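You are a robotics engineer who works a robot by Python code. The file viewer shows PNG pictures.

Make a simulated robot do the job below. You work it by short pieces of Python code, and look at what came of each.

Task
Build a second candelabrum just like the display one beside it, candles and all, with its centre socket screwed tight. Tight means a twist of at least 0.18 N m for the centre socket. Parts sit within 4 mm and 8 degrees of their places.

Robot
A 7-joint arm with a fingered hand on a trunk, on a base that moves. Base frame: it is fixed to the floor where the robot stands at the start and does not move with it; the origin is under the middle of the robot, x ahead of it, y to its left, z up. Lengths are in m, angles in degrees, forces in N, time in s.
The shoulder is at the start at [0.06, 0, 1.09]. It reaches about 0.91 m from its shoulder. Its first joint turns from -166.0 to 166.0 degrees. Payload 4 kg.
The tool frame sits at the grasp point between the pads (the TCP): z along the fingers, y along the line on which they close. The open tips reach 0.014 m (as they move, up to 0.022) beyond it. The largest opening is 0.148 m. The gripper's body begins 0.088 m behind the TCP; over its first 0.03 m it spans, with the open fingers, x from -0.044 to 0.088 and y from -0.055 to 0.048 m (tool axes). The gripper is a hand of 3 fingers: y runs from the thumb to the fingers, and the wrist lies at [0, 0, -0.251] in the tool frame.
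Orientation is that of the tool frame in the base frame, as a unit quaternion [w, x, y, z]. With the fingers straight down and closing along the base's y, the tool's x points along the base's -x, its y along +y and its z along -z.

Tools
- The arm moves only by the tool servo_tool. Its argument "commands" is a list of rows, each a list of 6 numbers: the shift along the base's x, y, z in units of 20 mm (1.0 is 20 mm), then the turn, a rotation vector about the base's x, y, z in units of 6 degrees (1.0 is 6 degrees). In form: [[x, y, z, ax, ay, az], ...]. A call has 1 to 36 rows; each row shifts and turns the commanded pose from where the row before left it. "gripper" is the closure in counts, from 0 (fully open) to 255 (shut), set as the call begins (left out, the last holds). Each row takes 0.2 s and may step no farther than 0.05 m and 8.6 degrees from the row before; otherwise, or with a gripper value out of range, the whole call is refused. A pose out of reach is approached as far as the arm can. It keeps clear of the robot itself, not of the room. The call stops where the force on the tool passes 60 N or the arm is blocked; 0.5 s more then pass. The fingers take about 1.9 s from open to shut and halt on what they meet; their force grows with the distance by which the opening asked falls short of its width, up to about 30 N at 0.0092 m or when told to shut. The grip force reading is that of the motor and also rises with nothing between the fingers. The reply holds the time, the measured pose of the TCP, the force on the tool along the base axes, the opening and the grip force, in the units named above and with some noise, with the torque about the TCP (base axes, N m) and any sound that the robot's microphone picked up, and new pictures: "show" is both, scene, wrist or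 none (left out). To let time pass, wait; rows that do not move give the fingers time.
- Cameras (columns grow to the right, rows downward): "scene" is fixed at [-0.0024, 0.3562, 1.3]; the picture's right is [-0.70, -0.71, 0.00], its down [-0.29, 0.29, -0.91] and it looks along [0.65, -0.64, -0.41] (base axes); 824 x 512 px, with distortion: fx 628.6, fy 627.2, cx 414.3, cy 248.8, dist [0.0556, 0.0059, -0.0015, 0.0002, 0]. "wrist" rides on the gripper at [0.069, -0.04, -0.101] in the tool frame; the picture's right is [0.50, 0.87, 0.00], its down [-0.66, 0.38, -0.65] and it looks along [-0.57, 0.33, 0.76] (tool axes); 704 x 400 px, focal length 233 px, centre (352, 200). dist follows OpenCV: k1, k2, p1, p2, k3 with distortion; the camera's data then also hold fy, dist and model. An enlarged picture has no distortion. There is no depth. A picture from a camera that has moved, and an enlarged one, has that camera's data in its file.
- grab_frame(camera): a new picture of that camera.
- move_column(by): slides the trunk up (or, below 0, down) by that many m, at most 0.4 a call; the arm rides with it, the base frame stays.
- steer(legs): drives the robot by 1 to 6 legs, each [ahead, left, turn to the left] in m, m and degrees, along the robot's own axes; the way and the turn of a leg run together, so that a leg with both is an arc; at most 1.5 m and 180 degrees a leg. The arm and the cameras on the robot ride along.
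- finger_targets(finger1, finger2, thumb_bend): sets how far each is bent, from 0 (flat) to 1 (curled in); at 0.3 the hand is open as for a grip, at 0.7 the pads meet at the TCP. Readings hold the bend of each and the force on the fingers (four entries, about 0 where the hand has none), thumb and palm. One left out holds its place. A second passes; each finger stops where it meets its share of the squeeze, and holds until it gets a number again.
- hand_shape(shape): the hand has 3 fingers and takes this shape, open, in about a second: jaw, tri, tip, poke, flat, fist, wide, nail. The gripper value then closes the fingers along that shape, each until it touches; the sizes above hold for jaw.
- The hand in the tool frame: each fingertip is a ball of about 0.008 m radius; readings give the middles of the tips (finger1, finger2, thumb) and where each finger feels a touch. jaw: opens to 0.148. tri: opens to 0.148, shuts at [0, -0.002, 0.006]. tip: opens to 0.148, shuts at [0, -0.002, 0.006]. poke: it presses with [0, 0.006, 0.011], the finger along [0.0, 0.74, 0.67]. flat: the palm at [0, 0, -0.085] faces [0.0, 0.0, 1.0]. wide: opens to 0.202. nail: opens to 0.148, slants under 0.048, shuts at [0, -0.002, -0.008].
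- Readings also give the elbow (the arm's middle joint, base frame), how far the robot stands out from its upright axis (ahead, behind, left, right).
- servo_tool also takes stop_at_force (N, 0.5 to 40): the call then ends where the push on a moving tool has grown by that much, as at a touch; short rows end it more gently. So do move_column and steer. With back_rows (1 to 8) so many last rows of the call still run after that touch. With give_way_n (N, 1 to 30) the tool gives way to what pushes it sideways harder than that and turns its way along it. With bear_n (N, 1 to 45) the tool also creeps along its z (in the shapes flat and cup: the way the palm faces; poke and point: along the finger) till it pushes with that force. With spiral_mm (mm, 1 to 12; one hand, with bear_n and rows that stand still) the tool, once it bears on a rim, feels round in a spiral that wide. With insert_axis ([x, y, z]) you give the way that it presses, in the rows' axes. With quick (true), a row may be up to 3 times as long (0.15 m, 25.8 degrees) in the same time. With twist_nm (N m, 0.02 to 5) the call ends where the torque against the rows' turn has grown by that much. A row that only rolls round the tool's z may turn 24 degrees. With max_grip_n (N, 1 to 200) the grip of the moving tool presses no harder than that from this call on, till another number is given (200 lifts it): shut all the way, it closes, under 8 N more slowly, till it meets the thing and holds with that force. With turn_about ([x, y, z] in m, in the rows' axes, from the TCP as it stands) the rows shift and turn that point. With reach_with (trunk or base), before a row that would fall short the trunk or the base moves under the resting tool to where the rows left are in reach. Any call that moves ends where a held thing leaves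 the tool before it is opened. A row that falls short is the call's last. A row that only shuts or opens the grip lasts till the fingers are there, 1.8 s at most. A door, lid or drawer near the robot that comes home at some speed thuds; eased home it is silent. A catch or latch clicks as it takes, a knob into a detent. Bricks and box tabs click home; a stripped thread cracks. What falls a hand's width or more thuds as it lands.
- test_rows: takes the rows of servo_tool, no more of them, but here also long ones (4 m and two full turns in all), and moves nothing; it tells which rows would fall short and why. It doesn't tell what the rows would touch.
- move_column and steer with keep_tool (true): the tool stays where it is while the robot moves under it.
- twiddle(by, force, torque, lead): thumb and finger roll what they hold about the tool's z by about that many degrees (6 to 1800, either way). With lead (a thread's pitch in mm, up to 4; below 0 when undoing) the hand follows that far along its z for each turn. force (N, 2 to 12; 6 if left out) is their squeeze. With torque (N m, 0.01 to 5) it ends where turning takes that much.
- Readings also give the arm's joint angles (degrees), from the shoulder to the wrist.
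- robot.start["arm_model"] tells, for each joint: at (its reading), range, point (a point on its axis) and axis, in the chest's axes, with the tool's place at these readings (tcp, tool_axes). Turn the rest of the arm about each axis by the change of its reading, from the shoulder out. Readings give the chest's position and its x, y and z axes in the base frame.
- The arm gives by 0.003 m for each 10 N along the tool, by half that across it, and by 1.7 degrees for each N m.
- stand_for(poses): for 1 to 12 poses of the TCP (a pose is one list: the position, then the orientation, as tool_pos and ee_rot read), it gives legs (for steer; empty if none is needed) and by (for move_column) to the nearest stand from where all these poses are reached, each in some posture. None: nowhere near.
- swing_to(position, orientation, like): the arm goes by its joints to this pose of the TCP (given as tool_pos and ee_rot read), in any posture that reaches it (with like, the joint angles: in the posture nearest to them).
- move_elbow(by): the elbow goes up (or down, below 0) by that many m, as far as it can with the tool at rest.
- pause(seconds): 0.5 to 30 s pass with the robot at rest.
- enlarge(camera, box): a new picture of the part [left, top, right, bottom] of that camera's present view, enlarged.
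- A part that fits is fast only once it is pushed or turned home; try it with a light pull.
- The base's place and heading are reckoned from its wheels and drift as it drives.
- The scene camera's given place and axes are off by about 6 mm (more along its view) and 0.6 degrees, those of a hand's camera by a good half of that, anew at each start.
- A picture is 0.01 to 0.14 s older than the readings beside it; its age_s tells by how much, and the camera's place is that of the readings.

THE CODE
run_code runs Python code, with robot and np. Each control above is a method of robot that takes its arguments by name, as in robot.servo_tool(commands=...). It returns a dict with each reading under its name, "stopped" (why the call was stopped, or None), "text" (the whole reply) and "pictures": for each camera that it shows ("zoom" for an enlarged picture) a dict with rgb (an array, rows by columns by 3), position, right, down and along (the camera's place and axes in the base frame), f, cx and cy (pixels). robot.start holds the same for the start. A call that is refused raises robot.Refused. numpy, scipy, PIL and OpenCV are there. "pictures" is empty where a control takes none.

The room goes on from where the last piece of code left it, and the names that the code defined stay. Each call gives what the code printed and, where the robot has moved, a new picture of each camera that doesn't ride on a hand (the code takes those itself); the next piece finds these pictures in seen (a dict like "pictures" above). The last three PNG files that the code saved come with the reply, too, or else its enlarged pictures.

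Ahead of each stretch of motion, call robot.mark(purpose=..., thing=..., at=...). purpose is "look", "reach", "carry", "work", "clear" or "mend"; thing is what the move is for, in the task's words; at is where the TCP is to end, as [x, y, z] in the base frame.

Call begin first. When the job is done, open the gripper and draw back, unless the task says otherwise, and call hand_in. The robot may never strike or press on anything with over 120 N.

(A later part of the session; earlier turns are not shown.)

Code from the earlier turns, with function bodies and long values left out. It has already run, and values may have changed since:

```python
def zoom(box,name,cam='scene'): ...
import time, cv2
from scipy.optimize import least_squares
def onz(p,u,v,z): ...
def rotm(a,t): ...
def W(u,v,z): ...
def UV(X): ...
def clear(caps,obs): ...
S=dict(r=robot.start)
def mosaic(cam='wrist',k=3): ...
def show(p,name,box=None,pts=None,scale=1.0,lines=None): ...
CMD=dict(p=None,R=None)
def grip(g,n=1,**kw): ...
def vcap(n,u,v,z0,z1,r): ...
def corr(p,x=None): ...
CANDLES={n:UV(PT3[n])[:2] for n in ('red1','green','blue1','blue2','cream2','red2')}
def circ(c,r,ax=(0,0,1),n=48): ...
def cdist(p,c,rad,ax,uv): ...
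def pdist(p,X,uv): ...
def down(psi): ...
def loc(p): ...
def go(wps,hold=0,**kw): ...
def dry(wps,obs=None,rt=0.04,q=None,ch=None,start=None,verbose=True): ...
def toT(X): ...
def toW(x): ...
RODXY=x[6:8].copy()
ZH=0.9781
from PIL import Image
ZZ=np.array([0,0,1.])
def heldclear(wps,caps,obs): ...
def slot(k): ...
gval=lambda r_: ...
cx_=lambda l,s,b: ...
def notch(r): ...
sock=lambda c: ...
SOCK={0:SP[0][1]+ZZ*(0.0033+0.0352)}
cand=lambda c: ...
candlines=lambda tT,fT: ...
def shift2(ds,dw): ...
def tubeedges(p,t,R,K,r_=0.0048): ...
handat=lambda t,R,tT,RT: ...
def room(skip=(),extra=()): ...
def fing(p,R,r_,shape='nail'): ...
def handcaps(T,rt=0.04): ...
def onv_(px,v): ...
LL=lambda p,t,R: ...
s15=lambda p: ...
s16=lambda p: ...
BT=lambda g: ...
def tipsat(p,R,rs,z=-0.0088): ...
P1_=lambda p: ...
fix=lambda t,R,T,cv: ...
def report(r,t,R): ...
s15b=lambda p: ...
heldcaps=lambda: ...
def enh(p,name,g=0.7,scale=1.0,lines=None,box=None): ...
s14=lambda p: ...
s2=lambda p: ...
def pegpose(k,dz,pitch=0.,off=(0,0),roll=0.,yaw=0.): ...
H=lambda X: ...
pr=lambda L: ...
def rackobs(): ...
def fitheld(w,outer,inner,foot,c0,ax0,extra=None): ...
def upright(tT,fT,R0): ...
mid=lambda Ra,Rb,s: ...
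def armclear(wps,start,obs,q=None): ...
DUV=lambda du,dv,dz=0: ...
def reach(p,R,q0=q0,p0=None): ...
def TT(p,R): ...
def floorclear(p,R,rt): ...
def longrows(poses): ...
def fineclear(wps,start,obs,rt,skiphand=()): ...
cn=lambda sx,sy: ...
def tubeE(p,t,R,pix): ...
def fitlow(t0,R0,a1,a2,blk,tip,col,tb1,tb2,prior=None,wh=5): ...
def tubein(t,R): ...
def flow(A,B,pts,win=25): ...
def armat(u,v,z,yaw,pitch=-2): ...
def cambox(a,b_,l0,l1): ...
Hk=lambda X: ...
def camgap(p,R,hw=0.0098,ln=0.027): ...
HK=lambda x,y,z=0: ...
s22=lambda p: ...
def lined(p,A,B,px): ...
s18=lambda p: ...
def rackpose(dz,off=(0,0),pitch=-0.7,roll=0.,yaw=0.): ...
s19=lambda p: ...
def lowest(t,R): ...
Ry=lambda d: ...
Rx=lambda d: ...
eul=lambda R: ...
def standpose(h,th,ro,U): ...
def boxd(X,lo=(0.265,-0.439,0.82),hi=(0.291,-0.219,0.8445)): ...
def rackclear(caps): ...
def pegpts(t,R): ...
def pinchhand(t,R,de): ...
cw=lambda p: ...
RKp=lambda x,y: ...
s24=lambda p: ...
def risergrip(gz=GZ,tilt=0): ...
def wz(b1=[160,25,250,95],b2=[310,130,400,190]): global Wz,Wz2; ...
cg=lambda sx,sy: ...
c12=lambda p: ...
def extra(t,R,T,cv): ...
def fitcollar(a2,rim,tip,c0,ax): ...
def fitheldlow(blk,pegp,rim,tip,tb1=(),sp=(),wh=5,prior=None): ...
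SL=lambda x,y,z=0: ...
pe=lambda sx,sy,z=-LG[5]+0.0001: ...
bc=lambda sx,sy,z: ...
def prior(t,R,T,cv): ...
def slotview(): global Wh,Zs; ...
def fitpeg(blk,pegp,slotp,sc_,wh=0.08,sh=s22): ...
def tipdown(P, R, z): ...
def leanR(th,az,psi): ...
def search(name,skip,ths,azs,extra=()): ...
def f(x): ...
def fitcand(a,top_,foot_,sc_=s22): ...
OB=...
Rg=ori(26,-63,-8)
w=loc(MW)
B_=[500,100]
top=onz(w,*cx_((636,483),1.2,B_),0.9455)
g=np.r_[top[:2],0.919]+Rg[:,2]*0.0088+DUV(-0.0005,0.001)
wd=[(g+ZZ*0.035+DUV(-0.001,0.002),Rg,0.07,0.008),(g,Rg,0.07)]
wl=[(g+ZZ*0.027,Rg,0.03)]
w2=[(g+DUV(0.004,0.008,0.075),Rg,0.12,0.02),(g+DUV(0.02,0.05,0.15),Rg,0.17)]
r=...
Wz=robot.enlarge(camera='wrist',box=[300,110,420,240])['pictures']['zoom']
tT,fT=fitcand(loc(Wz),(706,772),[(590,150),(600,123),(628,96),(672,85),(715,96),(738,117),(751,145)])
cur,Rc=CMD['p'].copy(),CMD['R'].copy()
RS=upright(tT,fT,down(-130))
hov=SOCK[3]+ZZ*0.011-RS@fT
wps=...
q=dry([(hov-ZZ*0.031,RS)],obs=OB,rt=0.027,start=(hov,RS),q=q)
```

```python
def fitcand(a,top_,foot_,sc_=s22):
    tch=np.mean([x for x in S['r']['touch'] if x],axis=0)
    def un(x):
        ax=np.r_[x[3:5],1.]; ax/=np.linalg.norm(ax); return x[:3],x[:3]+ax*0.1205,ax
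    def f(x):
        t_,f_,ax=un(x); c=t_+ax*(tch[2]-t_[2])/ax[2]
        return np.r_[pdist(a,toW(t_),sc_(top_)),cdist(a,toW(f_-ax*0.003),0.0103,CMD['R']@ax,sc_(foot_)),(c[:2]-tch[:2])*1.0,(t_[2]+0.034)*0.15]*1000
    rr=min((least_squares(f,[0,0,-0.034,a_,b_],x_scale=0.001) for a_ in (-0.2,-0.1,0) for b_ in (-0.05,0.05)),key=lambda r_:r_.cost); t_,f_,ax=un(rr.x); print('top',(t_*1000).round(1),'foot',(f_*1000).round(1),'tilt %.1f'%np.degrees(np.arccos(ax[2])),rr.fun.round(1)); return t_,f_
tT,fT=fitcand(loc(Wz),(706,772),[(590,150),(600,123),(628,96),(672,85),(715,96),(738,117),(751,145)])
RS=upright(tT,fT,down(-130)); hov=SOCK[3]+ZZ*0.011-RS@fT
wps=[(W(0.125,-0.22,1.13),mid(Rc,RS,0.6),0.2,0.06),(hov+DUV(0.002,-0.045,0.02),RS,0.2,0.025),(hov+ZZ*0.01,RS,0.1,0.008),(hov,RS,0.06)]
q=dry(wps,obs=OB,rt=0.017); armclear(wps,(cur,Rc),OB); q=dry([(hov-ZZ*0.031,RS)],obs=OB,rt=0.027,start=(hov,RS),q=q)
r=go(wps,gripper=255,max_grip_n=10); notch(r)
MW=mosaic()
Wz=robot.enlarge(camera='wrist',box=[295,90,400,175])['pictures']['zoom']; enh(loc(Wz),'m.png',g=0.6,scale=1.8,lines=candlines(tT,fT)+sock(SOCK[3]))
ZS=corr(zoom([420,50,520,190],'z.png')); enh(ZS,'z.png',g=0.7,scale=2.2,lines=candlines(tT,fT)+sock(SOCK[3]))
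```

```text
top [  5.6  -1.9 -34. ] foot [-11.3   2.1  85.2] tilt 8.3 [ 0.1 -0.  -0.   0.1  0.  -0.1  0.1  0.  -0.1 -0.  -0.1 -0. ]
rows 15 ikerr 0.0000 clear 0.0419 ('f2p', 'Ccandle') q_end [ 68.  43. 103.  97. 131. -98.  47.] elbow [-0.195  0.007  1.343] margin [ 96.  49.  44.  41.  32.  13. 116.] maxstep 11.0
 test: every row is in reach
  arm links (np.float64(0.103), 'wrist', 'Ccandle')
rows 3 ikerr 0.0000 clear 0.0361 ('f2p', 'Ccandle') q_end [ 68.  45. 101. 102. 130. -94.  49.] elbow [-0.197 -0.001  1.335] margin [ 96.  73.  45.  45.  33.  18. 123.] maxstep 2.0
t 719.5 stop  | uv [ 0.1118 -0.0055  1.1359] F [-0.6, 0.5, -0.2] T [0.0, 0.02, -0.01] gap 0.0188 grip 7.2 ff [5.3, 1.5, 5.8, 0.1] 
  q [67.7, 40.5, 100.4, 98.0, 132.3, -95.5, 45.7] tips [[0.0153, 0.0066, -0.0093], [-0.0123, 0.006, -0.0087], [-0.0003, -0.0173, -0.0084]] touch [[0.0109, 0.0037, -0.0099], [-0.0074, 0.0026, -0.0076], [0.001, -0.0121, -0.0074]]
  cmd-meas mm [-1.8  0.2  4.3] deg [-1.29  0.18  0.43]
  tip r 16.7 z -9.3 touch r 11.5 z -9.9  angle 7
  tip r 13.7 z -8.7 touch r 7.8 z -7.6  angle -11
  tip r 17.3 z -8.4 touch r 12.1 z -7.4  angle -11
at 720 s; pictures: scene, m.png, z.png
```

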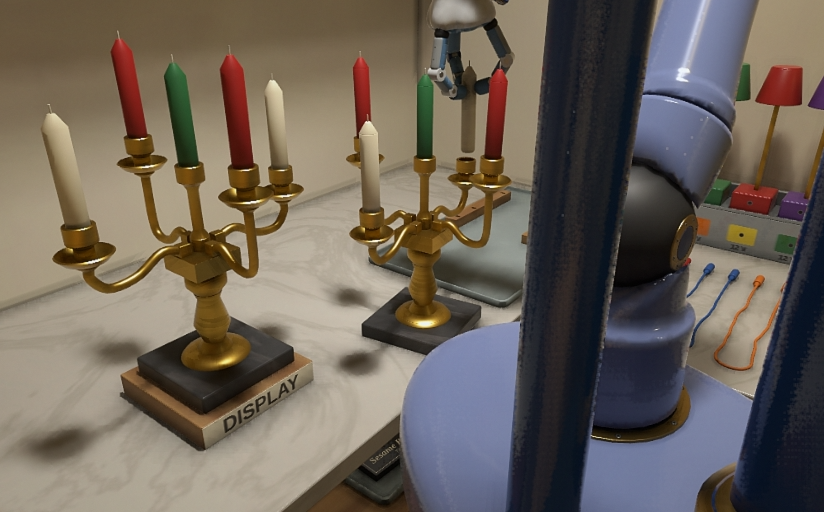

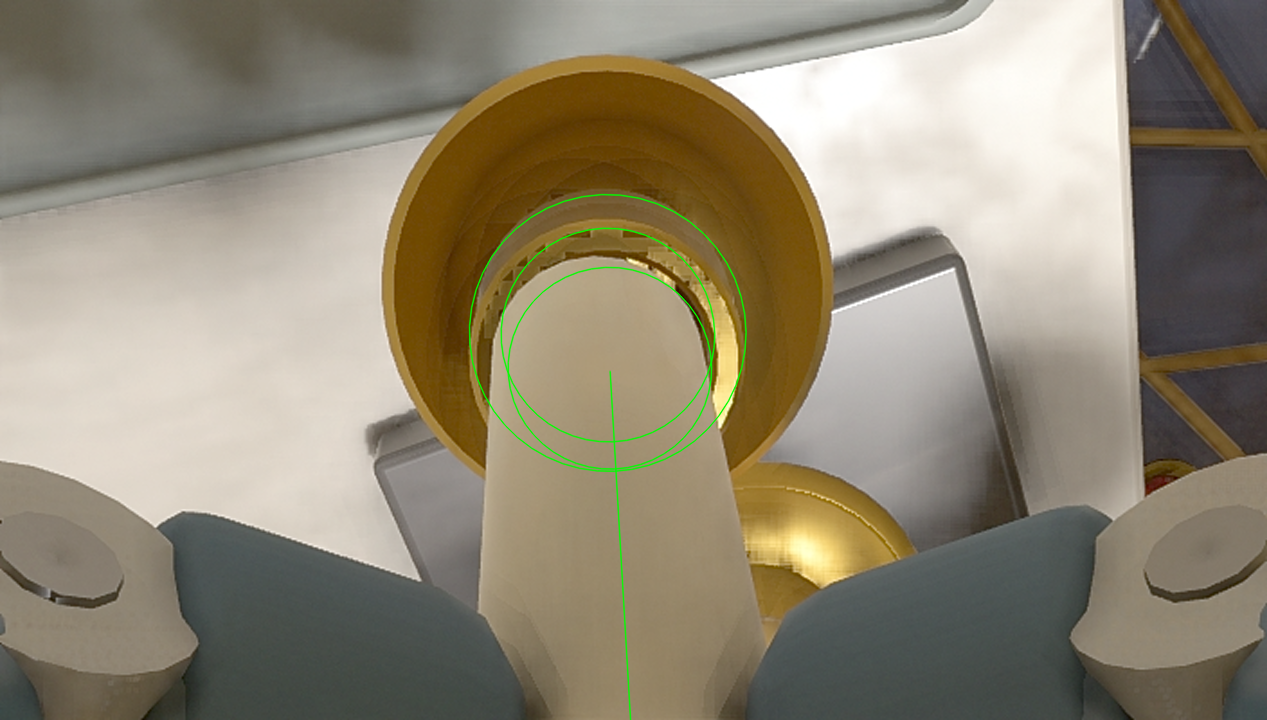

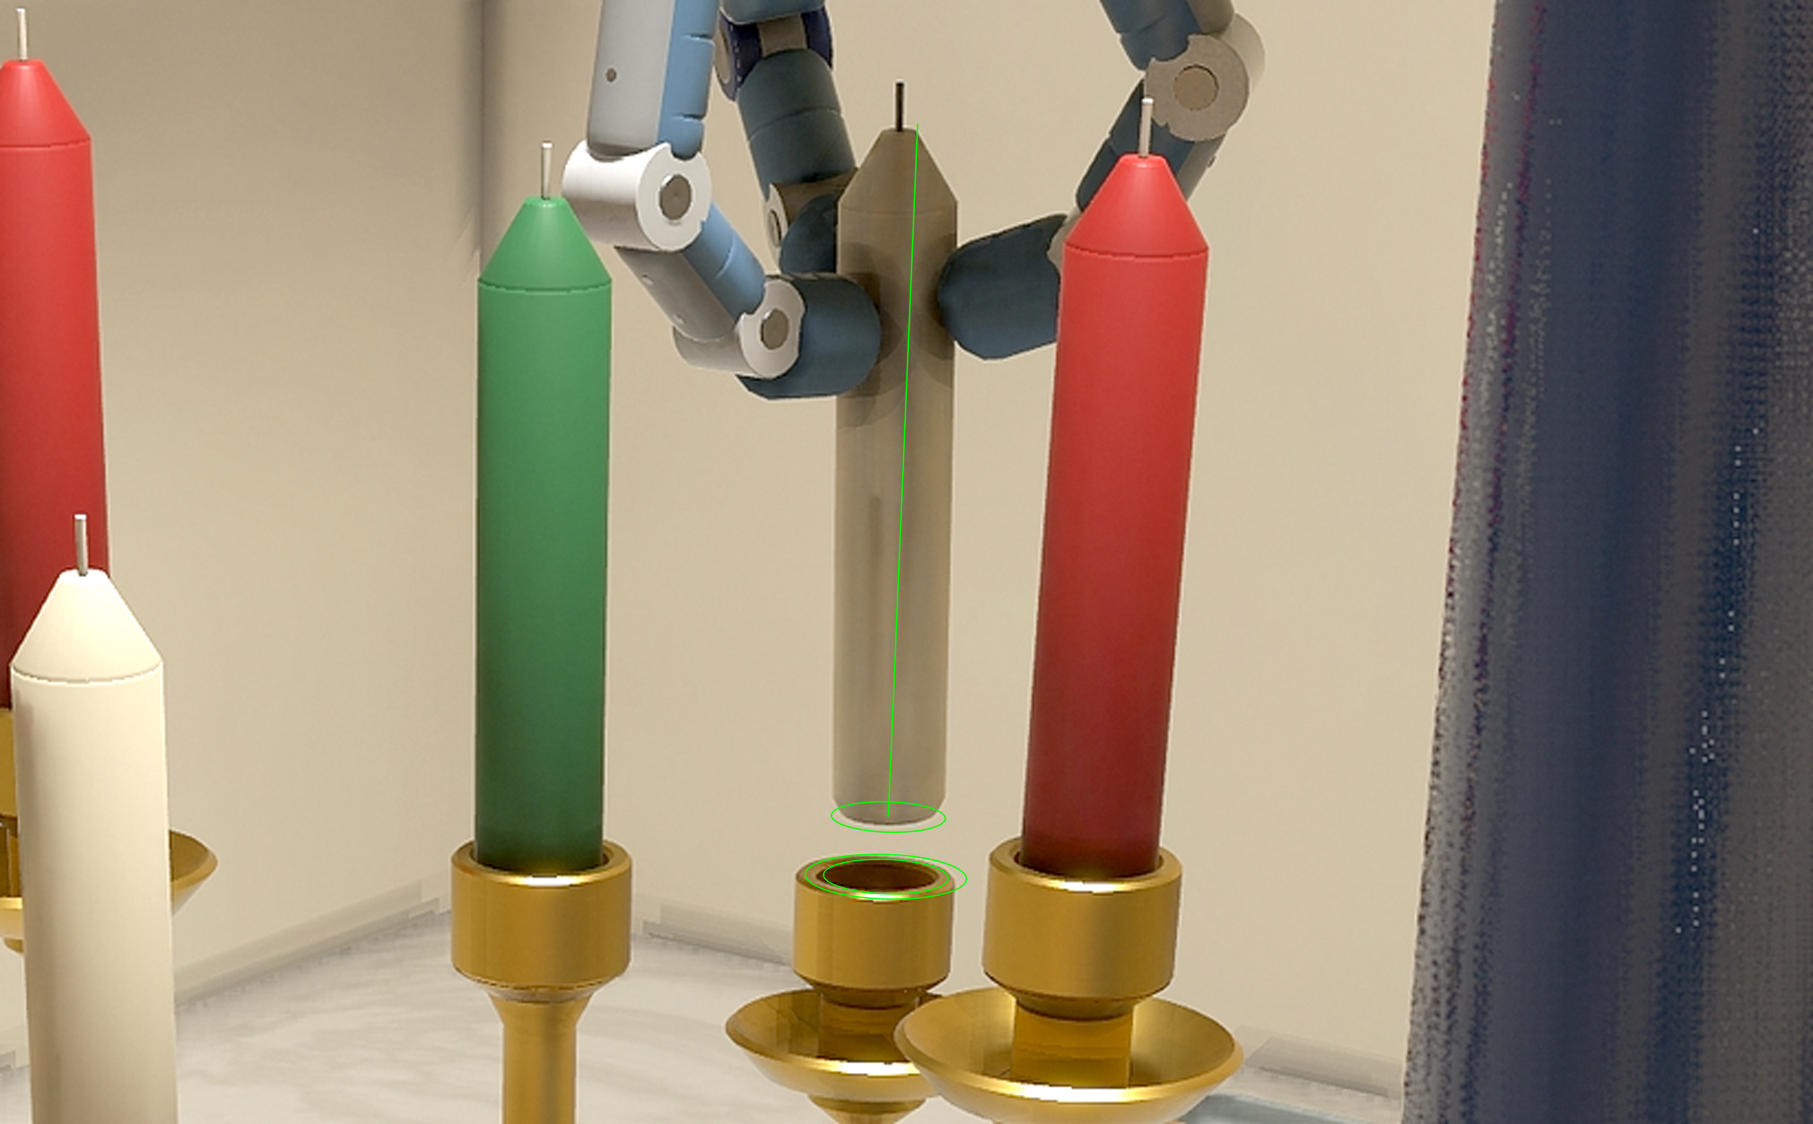

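```python
d=shift2(-0.0021,0.0009); print(UV(hov+d)-UV(hov))
rt_=np.r_[np.array(ZS['right'])[:2],0]; rt_/=np.linalg.norm(rt_); Q=rotm(np.cross(ZZ,rt_),np.radians(1.4)); R2_=Q@RS; foot=toW(fT)+d; h2=foot-R2_@fT
r=go([(h2-ZZ*0.005,R2_,0.025,0.002),(h2-ZZ*0.033,R2_,0.022)],stop_at_force=3.2); notch(r)
ZS=corr(zoom([420,60,520,195],'z.png')); enh(ZS,'z.png',g=0.7,scale=1.6,lines=[np.array([SOCK[3],SOCK[3]+ZZ*(0.1205-0.0185)])])
Wz=robot.enlarge(camera='wrist',box=[295,90,400,175])['pictures']['zoom']; enh(loc(Wz),'m.png',g=0.6,scale=1.4)
print((toW(fT)[2]-SOCK[3][2])*1000)
```

```text
shift mm [-0.8  3.6] cond 2.3
[-0.0002  0.0037  0.    ]
t 722.0 stop stopped in row 9: the force on the tool changed by as much as was asked; the commanded pos | uv [ 0.1096 -0.0033  1.106 ] F [-0.4, -0.5, -1.1] T [0.04, 0.01, 0.0] gap 0.0192 grip 7.9 ff [6.0, 1.8, 6.3, 0.0] 
  q [69.3, 42.9, 100.5, 103.3, 130.8, -91.2, 48.2] tips [[0.0153, 0.0066, -0.0093], [-0.0123, 0.006, -0.0087], [-0.0009, -0.0169, -0.0098]] touch [[0.0105, 0.003, -0.01], [-0.0067, 0.0023, -0.0086], [0.0015, -0.0115, -0.0089]]
  stopped at [ 0.1085 -0.0025  1.1095] short of the end by mm [ 0.  0. -3.]
  tip r 16.7 z -9.3 touch r 10.9 z -10.0  angle 7
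  tip r 13.7 z -8.7 touch r 7.1 z -8.6  angle -1
  tip r 16.9 z -9.8 touch r 11.6 z -8.9  angle -10
-18.984366507139416
at 722 s; pictures: scene, z.png, m.png
```

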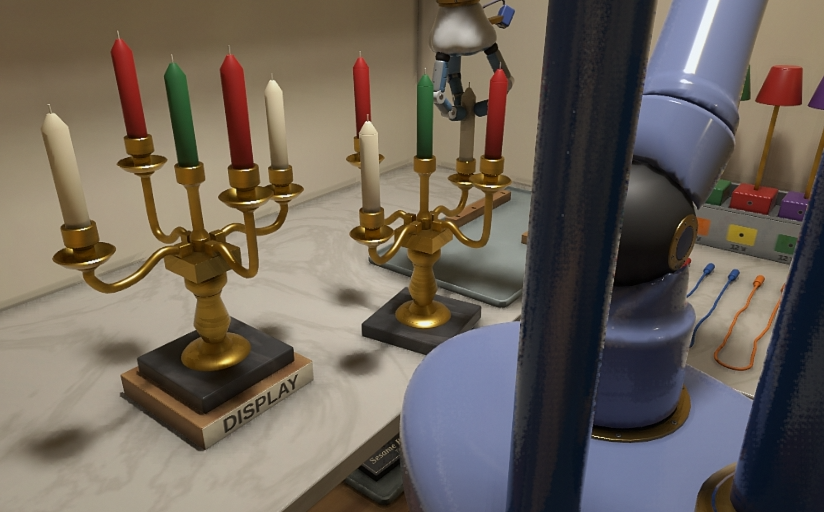

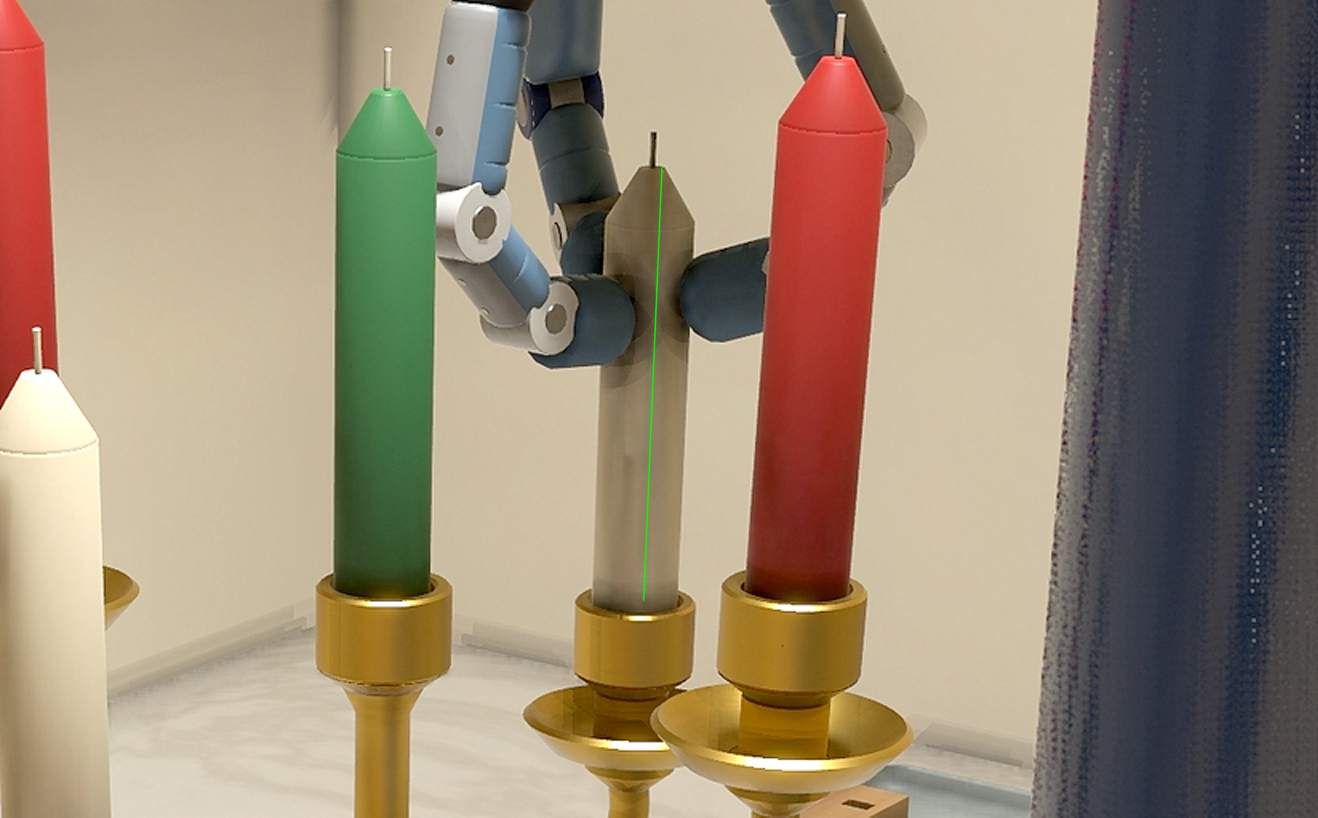

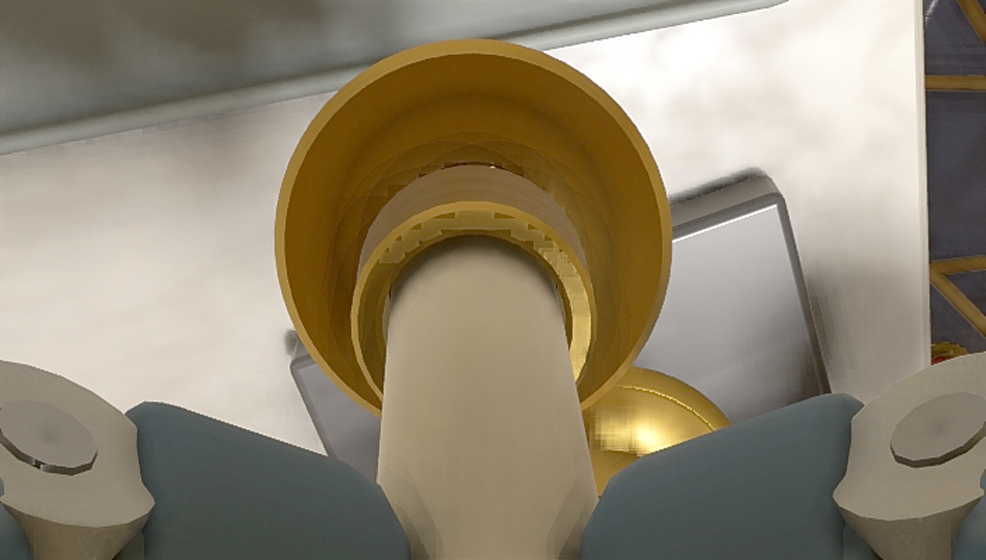

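```python
cur,Rc=CMD['p'].copy(),CMD['R'].copy()
RC=[vcap('Rc',0.1105,-0.004,1.04,1.13,0.0105),vcap('Rc',0.1105,-0.004,1.13,1.155,0.003)]
Rend=down(-125); pend=W(0.10,-0.19,1.16)
w1=[(cur+ZZ*0.06,Rc,0.1,0.01),(W(0.108,-0.07,1.178),mid(Rc,Rend,0.3),0.16)]; w2=[(pend,Rend,0.14)]
q=dry(w1,obs=OB,rt=0.027); fineclear(w1,(cur,Rc),RC,0.026); q=dry(w2,obs=OB+RC,rt=0.05,start=w1[-1][:2],q=q); print(clear(handcaps(TT(pend,Rend),0.082),OB+RC))
robot.mark(purpose='clear',thing='finished candelabrum',at=[float(x) for x in pend])
r=grip(gval(0.027))
ZS=corr(zoom([420,60,520,195],'z.png')); enh(ZS,'z.png',g=0.7,scale=1.4,lines=[np.array([SOCK[3],SOCK[3]+ZZ*(0.1205-0.0185)])])
Wz=robot.enlarge(camera='wrist',box=[290,100,420,250])['pictures']['zoom']; enh(loc(Wz),'m.png',g=0.6,scale=1.4,lines=candlines(tT,fT))
```

```text
rows 7 ikerr 0.0000 clear 0.0333 ('f2p', 'Ccandle') q_end [  67.   44.   99.   82.  130. -103.   33.] elbow [-0.192 -0.001  1.335] margin [ 94.  74.  43.  46.  30.  12. 125.] maxstep 4.0
 test: every row is in reach
  fine ((np.float64(0.0037), 'th', 'Rc'), [0.109, -0.003, 1.12])
rows 6 ikerr 0.0000 clear 0.0159 ('f2m', 'Rc') q_end [  59.   54.   91.   58.  121. -109.   11.] elbow [-0.16  -0.037  1.289] margin [ 98.  64.  49.  56.  35.   6. 141.] maxstep 6.0
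(np.float64(0.0781), 'f2m', 'Rc')
t 723.5 stop  | uv [ 0.1097 -0.0033  1.1058] F [-0.19, 0.02, -0.04] T [-0.03, 0.0, 0.02] gap 0.0367 grip 0.0 ff [0.1, 0.0, 0.0, 0.1] 
  q [69.3, 42.9, 100.4, 103.3, 130.8, -91.2, 48.2] tips [[0.0233, 0.0122, -0.0079], [-0.0229, 0.0123, -0.0079], [0.0, -0.0273, -0.0079]] touch None
at 724 s; pictures: scene, z.png, m.png
```

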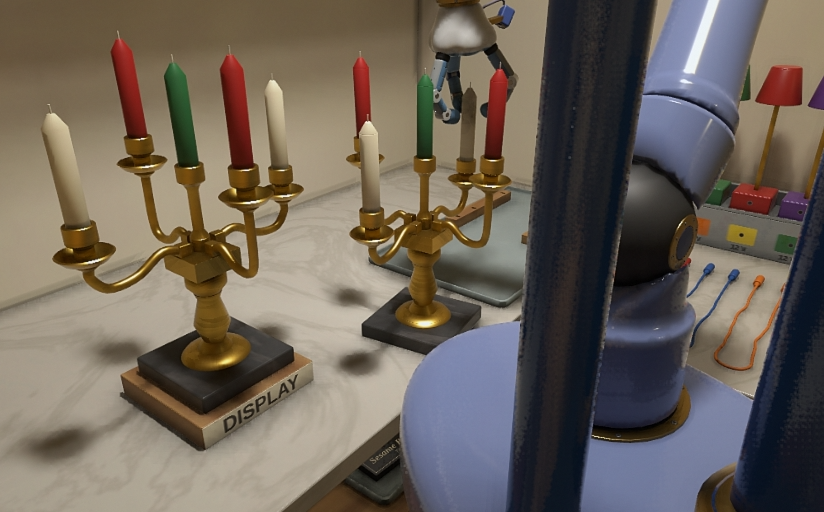

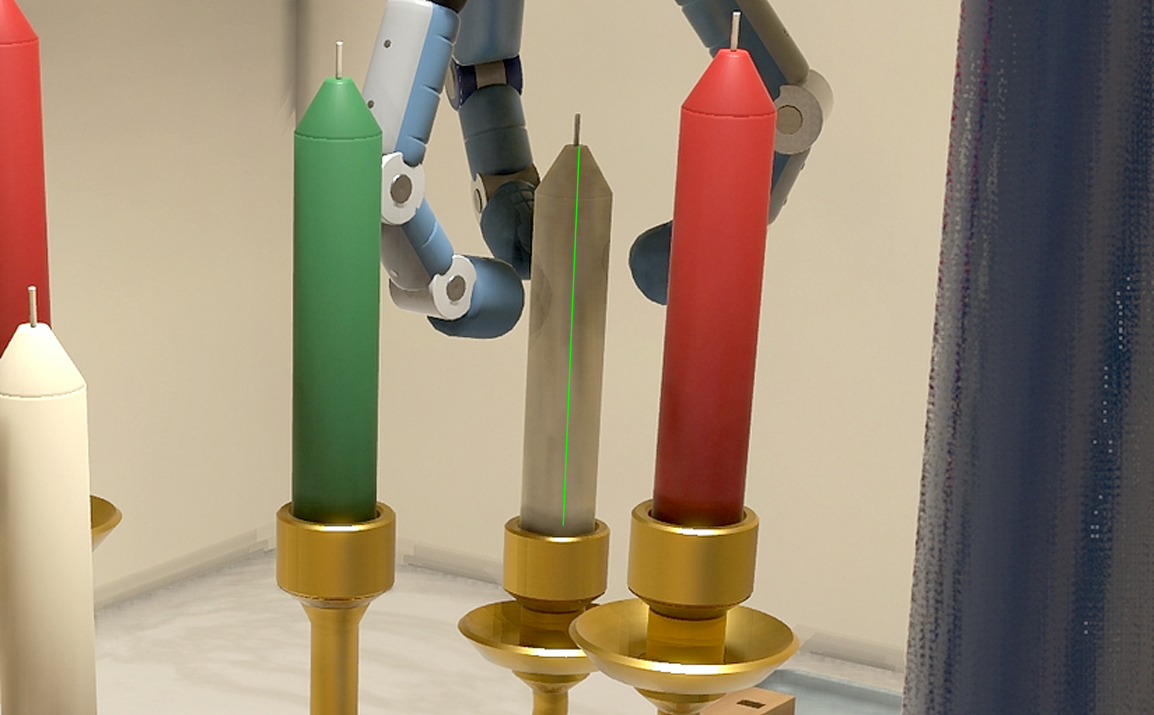

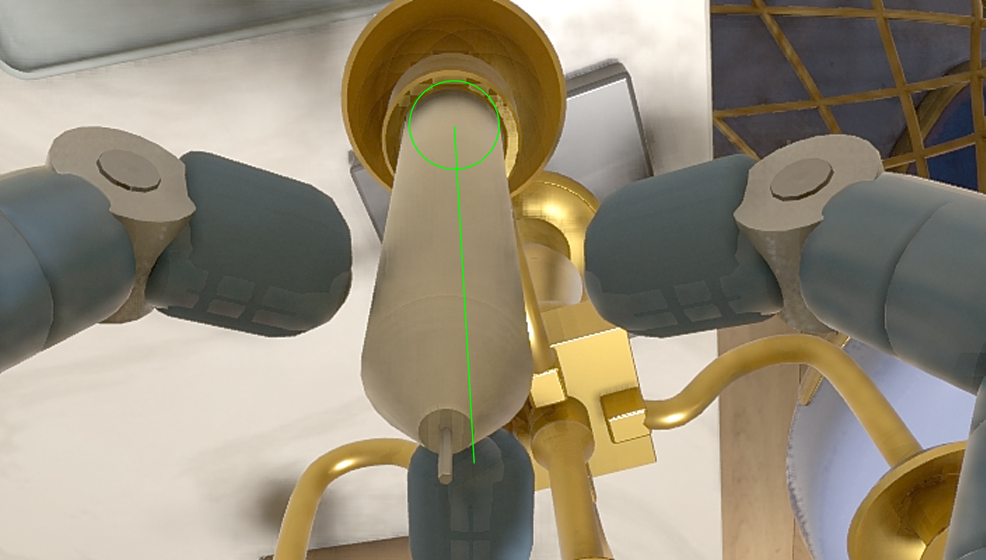

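```python
sh_=Rc@(np.array([-0.5,-0.87,0])*0.0018+np.array([0.866,-0.5,0])*0.002); sh_[2]=0
pend=W(0.10,-0.19,1.14); Rend=leanR(8,-85,-125)
w1=[(cur+sh_+ZZ*0.015,Rc,0.06,0.005),(cur+sh_*1.3+ZZ*0.06,Rc,0.1,0.01),(W(0.108,-0.085,1.175),mid(Rc,Rend,0.4),0.16)]; w2=[(pend,Rend,0.12)]
q=dry(w1,obs=OB,rt=0.027); q=dry(w2,obs=OB+RC,rt=0.05,start=w1[-1][:2],q=q); print(clear(handcaps(TT(pend,Rend),0.082),OB+RC))
r=go(w1)
r=go(w2,gripper=0,hold=3,max_grip_n=200)
MW=mosaic(); w=loc(MW); show(w,'m.png',box=[400,100,1800,1200],scale=1.1)
ZS=corr(zoom([330,35,545,365],'z.png')); enh(ZS,'z.png',g=0.8,scale=2.2)
```

```text
rows 8 ikerr 0.0000 clear 0.035 ('f2p', 'Ccandle') q_end [  67.   44.   99.   83.  128. -102.   32.] elbow [-0.195 -0.001  1.335] margin [ 94.  74.  44.  46.  30.  13. 125.] maxstep 4.0
 test: every row is in reach
rows 6 ikerr 0.0000 clear 0.0213 ('f2m', 'Rc') q_end [ 66.  52.  93.  72. 118. -99.  16.] elbow [-0.191 -0.035  1.297] margin [ 97.  66.  49.  65.  37.  13. 142.] maxstep 3.0
(np.float64(0.0709), 'f2m', 'Rc')
t 725.6 stop  | uv [ 0.1092 -0.0844  1.1721] F [0.1, 0.2, 0.1] T [-0.04, -0.03, 0.02] gap 0.037 grip 0.0 ff [0.1, 0.1, 0.1, 0.0] 
  q [66.9, 44.1, 98.2, 83.4, 127.2, -101.4, 31.9] tips [[0.0233, 0.0122, -0.0079], [-0.0229, 0.0123, -0.0079], [0.0, -0.0273, -0.0079]] touch None
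  cmd-meas mm [-1.8 -1.1  2.6] deg [-1.04  0.29  0.07]
t 727.5 stop  | uv [ 0.1006 -0.1905  1.1358] F [-0.03, 0.03, -0.07] T [-0.02, 0.0, -0.01] gap 0.147 grip 0.0 ff [0.0, 0.0, 0.0, 0.0] 
  q [66.1, 51.5, 91.1, 73.9, 118.5, -97.7, 16.6] tips [[0.0708, 0.0415, 0.0053], [-0.0707, 0.0411, 0.0057], [-0.0001, -0.0828, 0.0059]] touch None
  cmd-meas mm [-0.8  0.3  4.3] deg [-1.18  0.17  0.02]
at 728 s; pictures: scene, m.png, z.png
```

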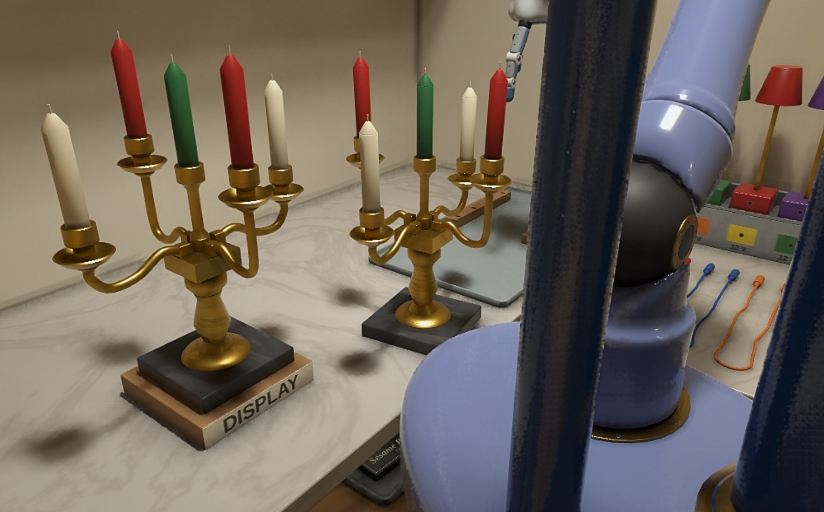

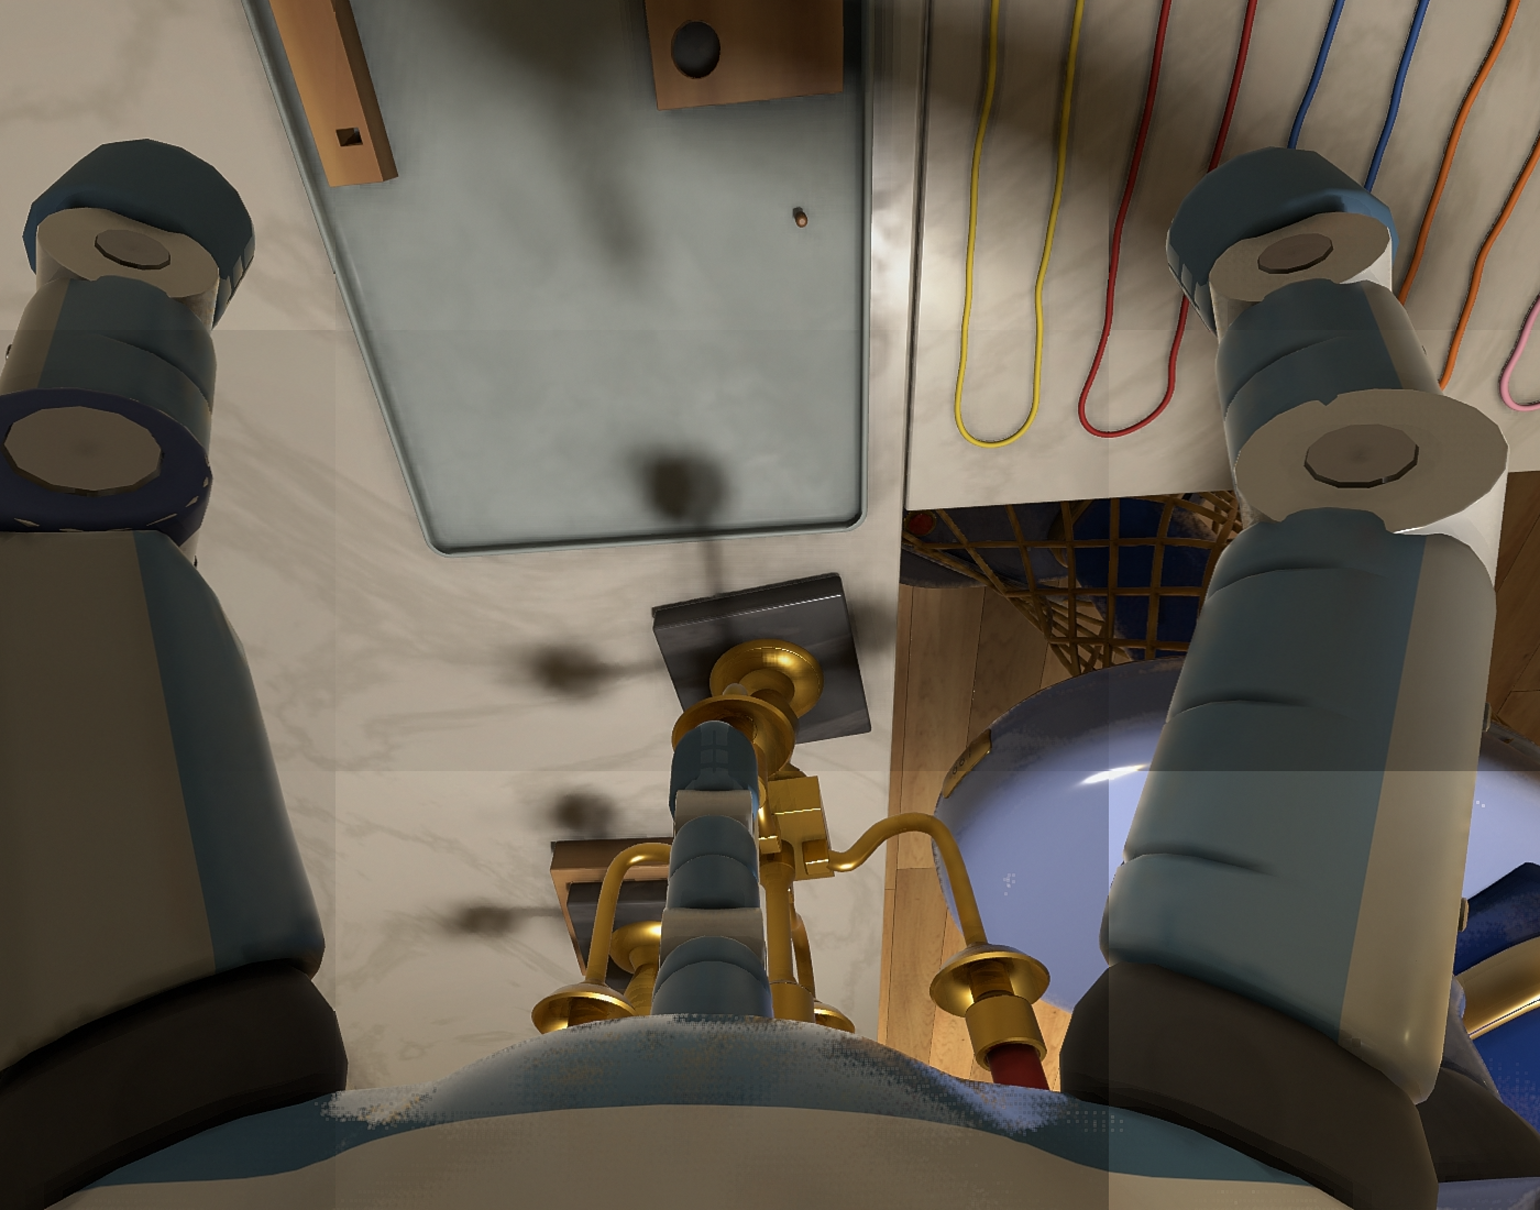

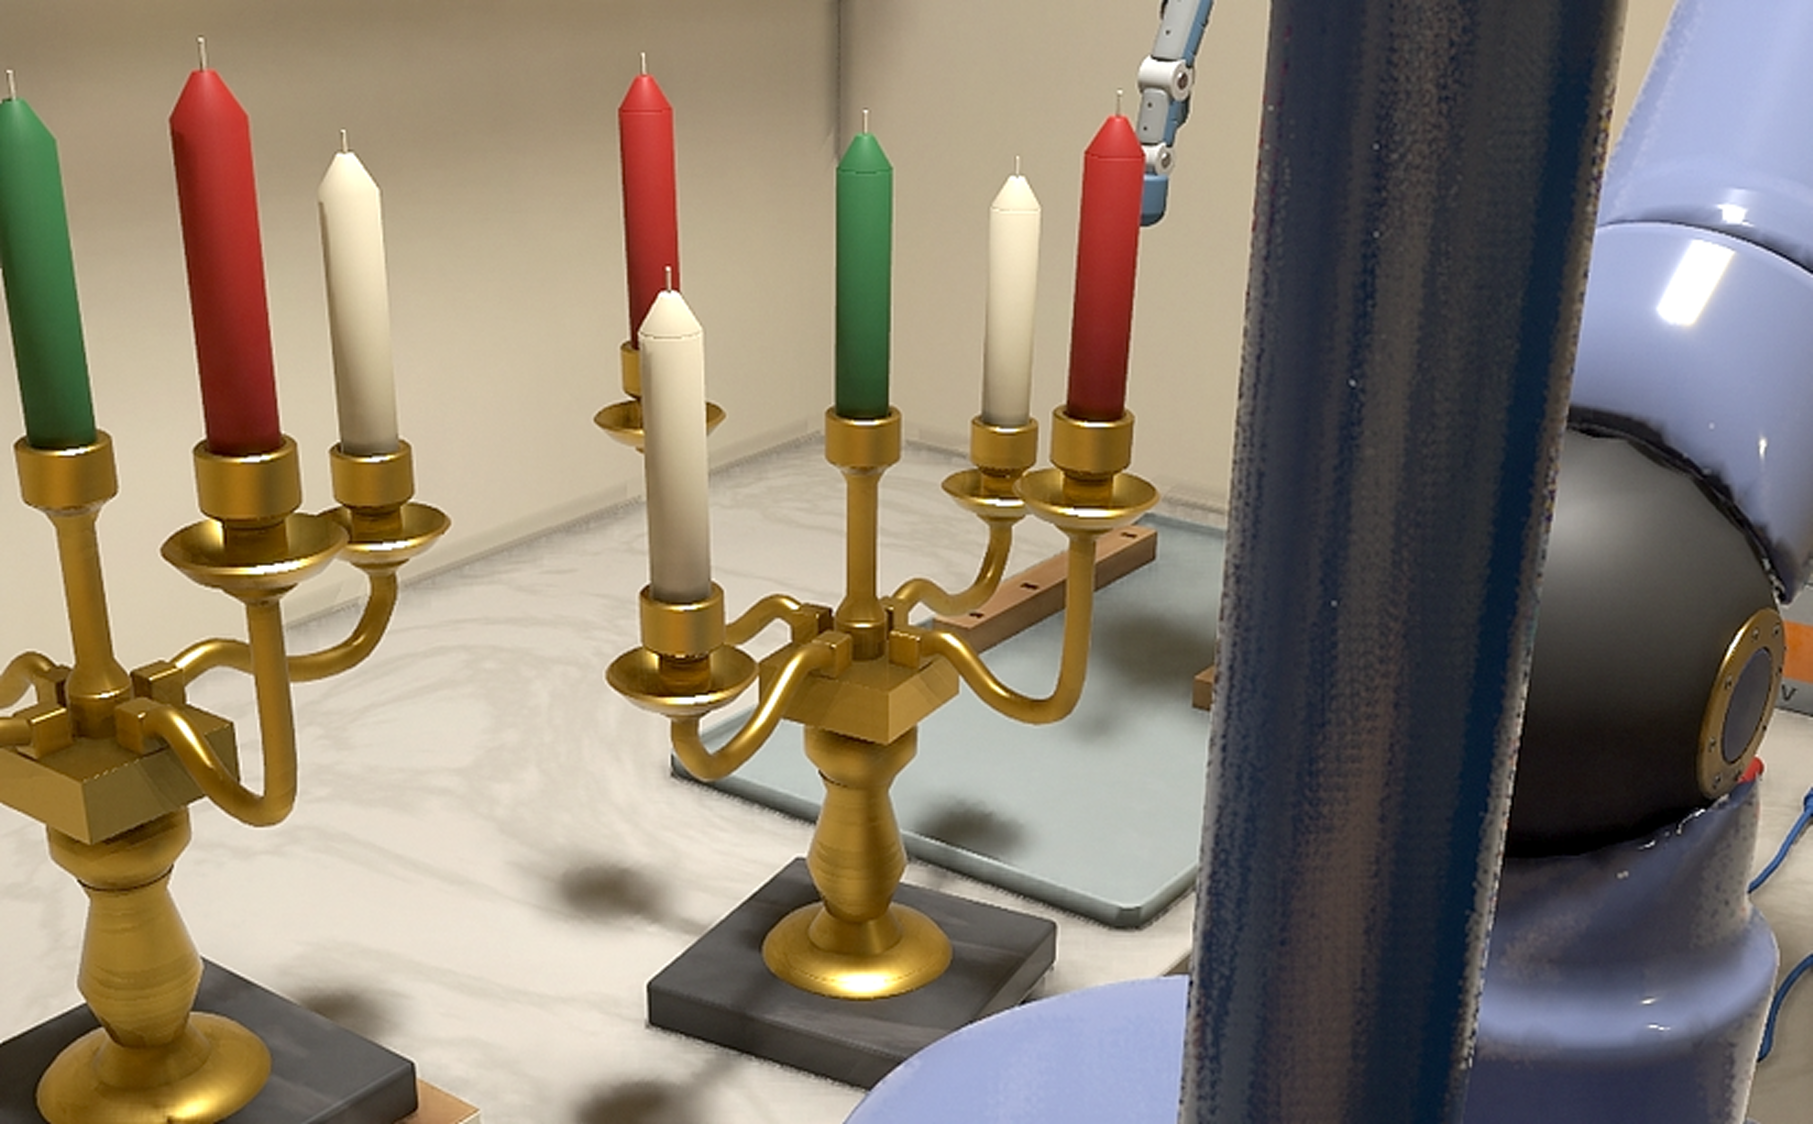

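```python
Za=corr(zoom([140,215,290,385],'a.png')); Zb=corr(zoom([375,200,475,335],'b.png'))
A_=np.clip((Za['rgb']/255.)**0.75*255,0,255).astype(np.uint8); B2=np.clip((Zb['rgb']/255.)**0.75*255,0,255).astype(np.uint8)
Image.fromarray(cv2.resize(np.hstack([A_[:,200:620],B2[:,200:620]]),None,fx=2,fy=2,interpolation=cv2.INTER_CUBIC)).save('a.png')
Zc=corr(zoom([345,45,515,255],'c.png'))
L=[]
for k,(rad,zc) in {0:(0.0918,0.0699),1:(0.1218,0.0232),2:(0.0918,0.0699),3:(0.1218,0.0232)}.items():
    b0=np.r_[RODXY,ZH]+slot(k)[1][:,0]*rad+ZZ*(zc+0.002); L+=[np.array([b0,b0+ZZ*(0.038+0.102)]),circ(b0+ZZ*0.038,0.0144)]
L+=[np.array([np.r_[RODXY,ZH],np.r_[RODXY,1.0755+0.102]])]
enh(Zc,'c.png',g=0.8,scale=2.6,lines=L,box=[180,0,650,512])
Wt=robot.enlarge(camera='wrist',box=[200,0,560,200])['pictures']['zoom']; enh(Wt,'b.png',g=0.7,scale=1.6)
```

```text
at 728 s; pictures: a.png, c.png, b.png
```

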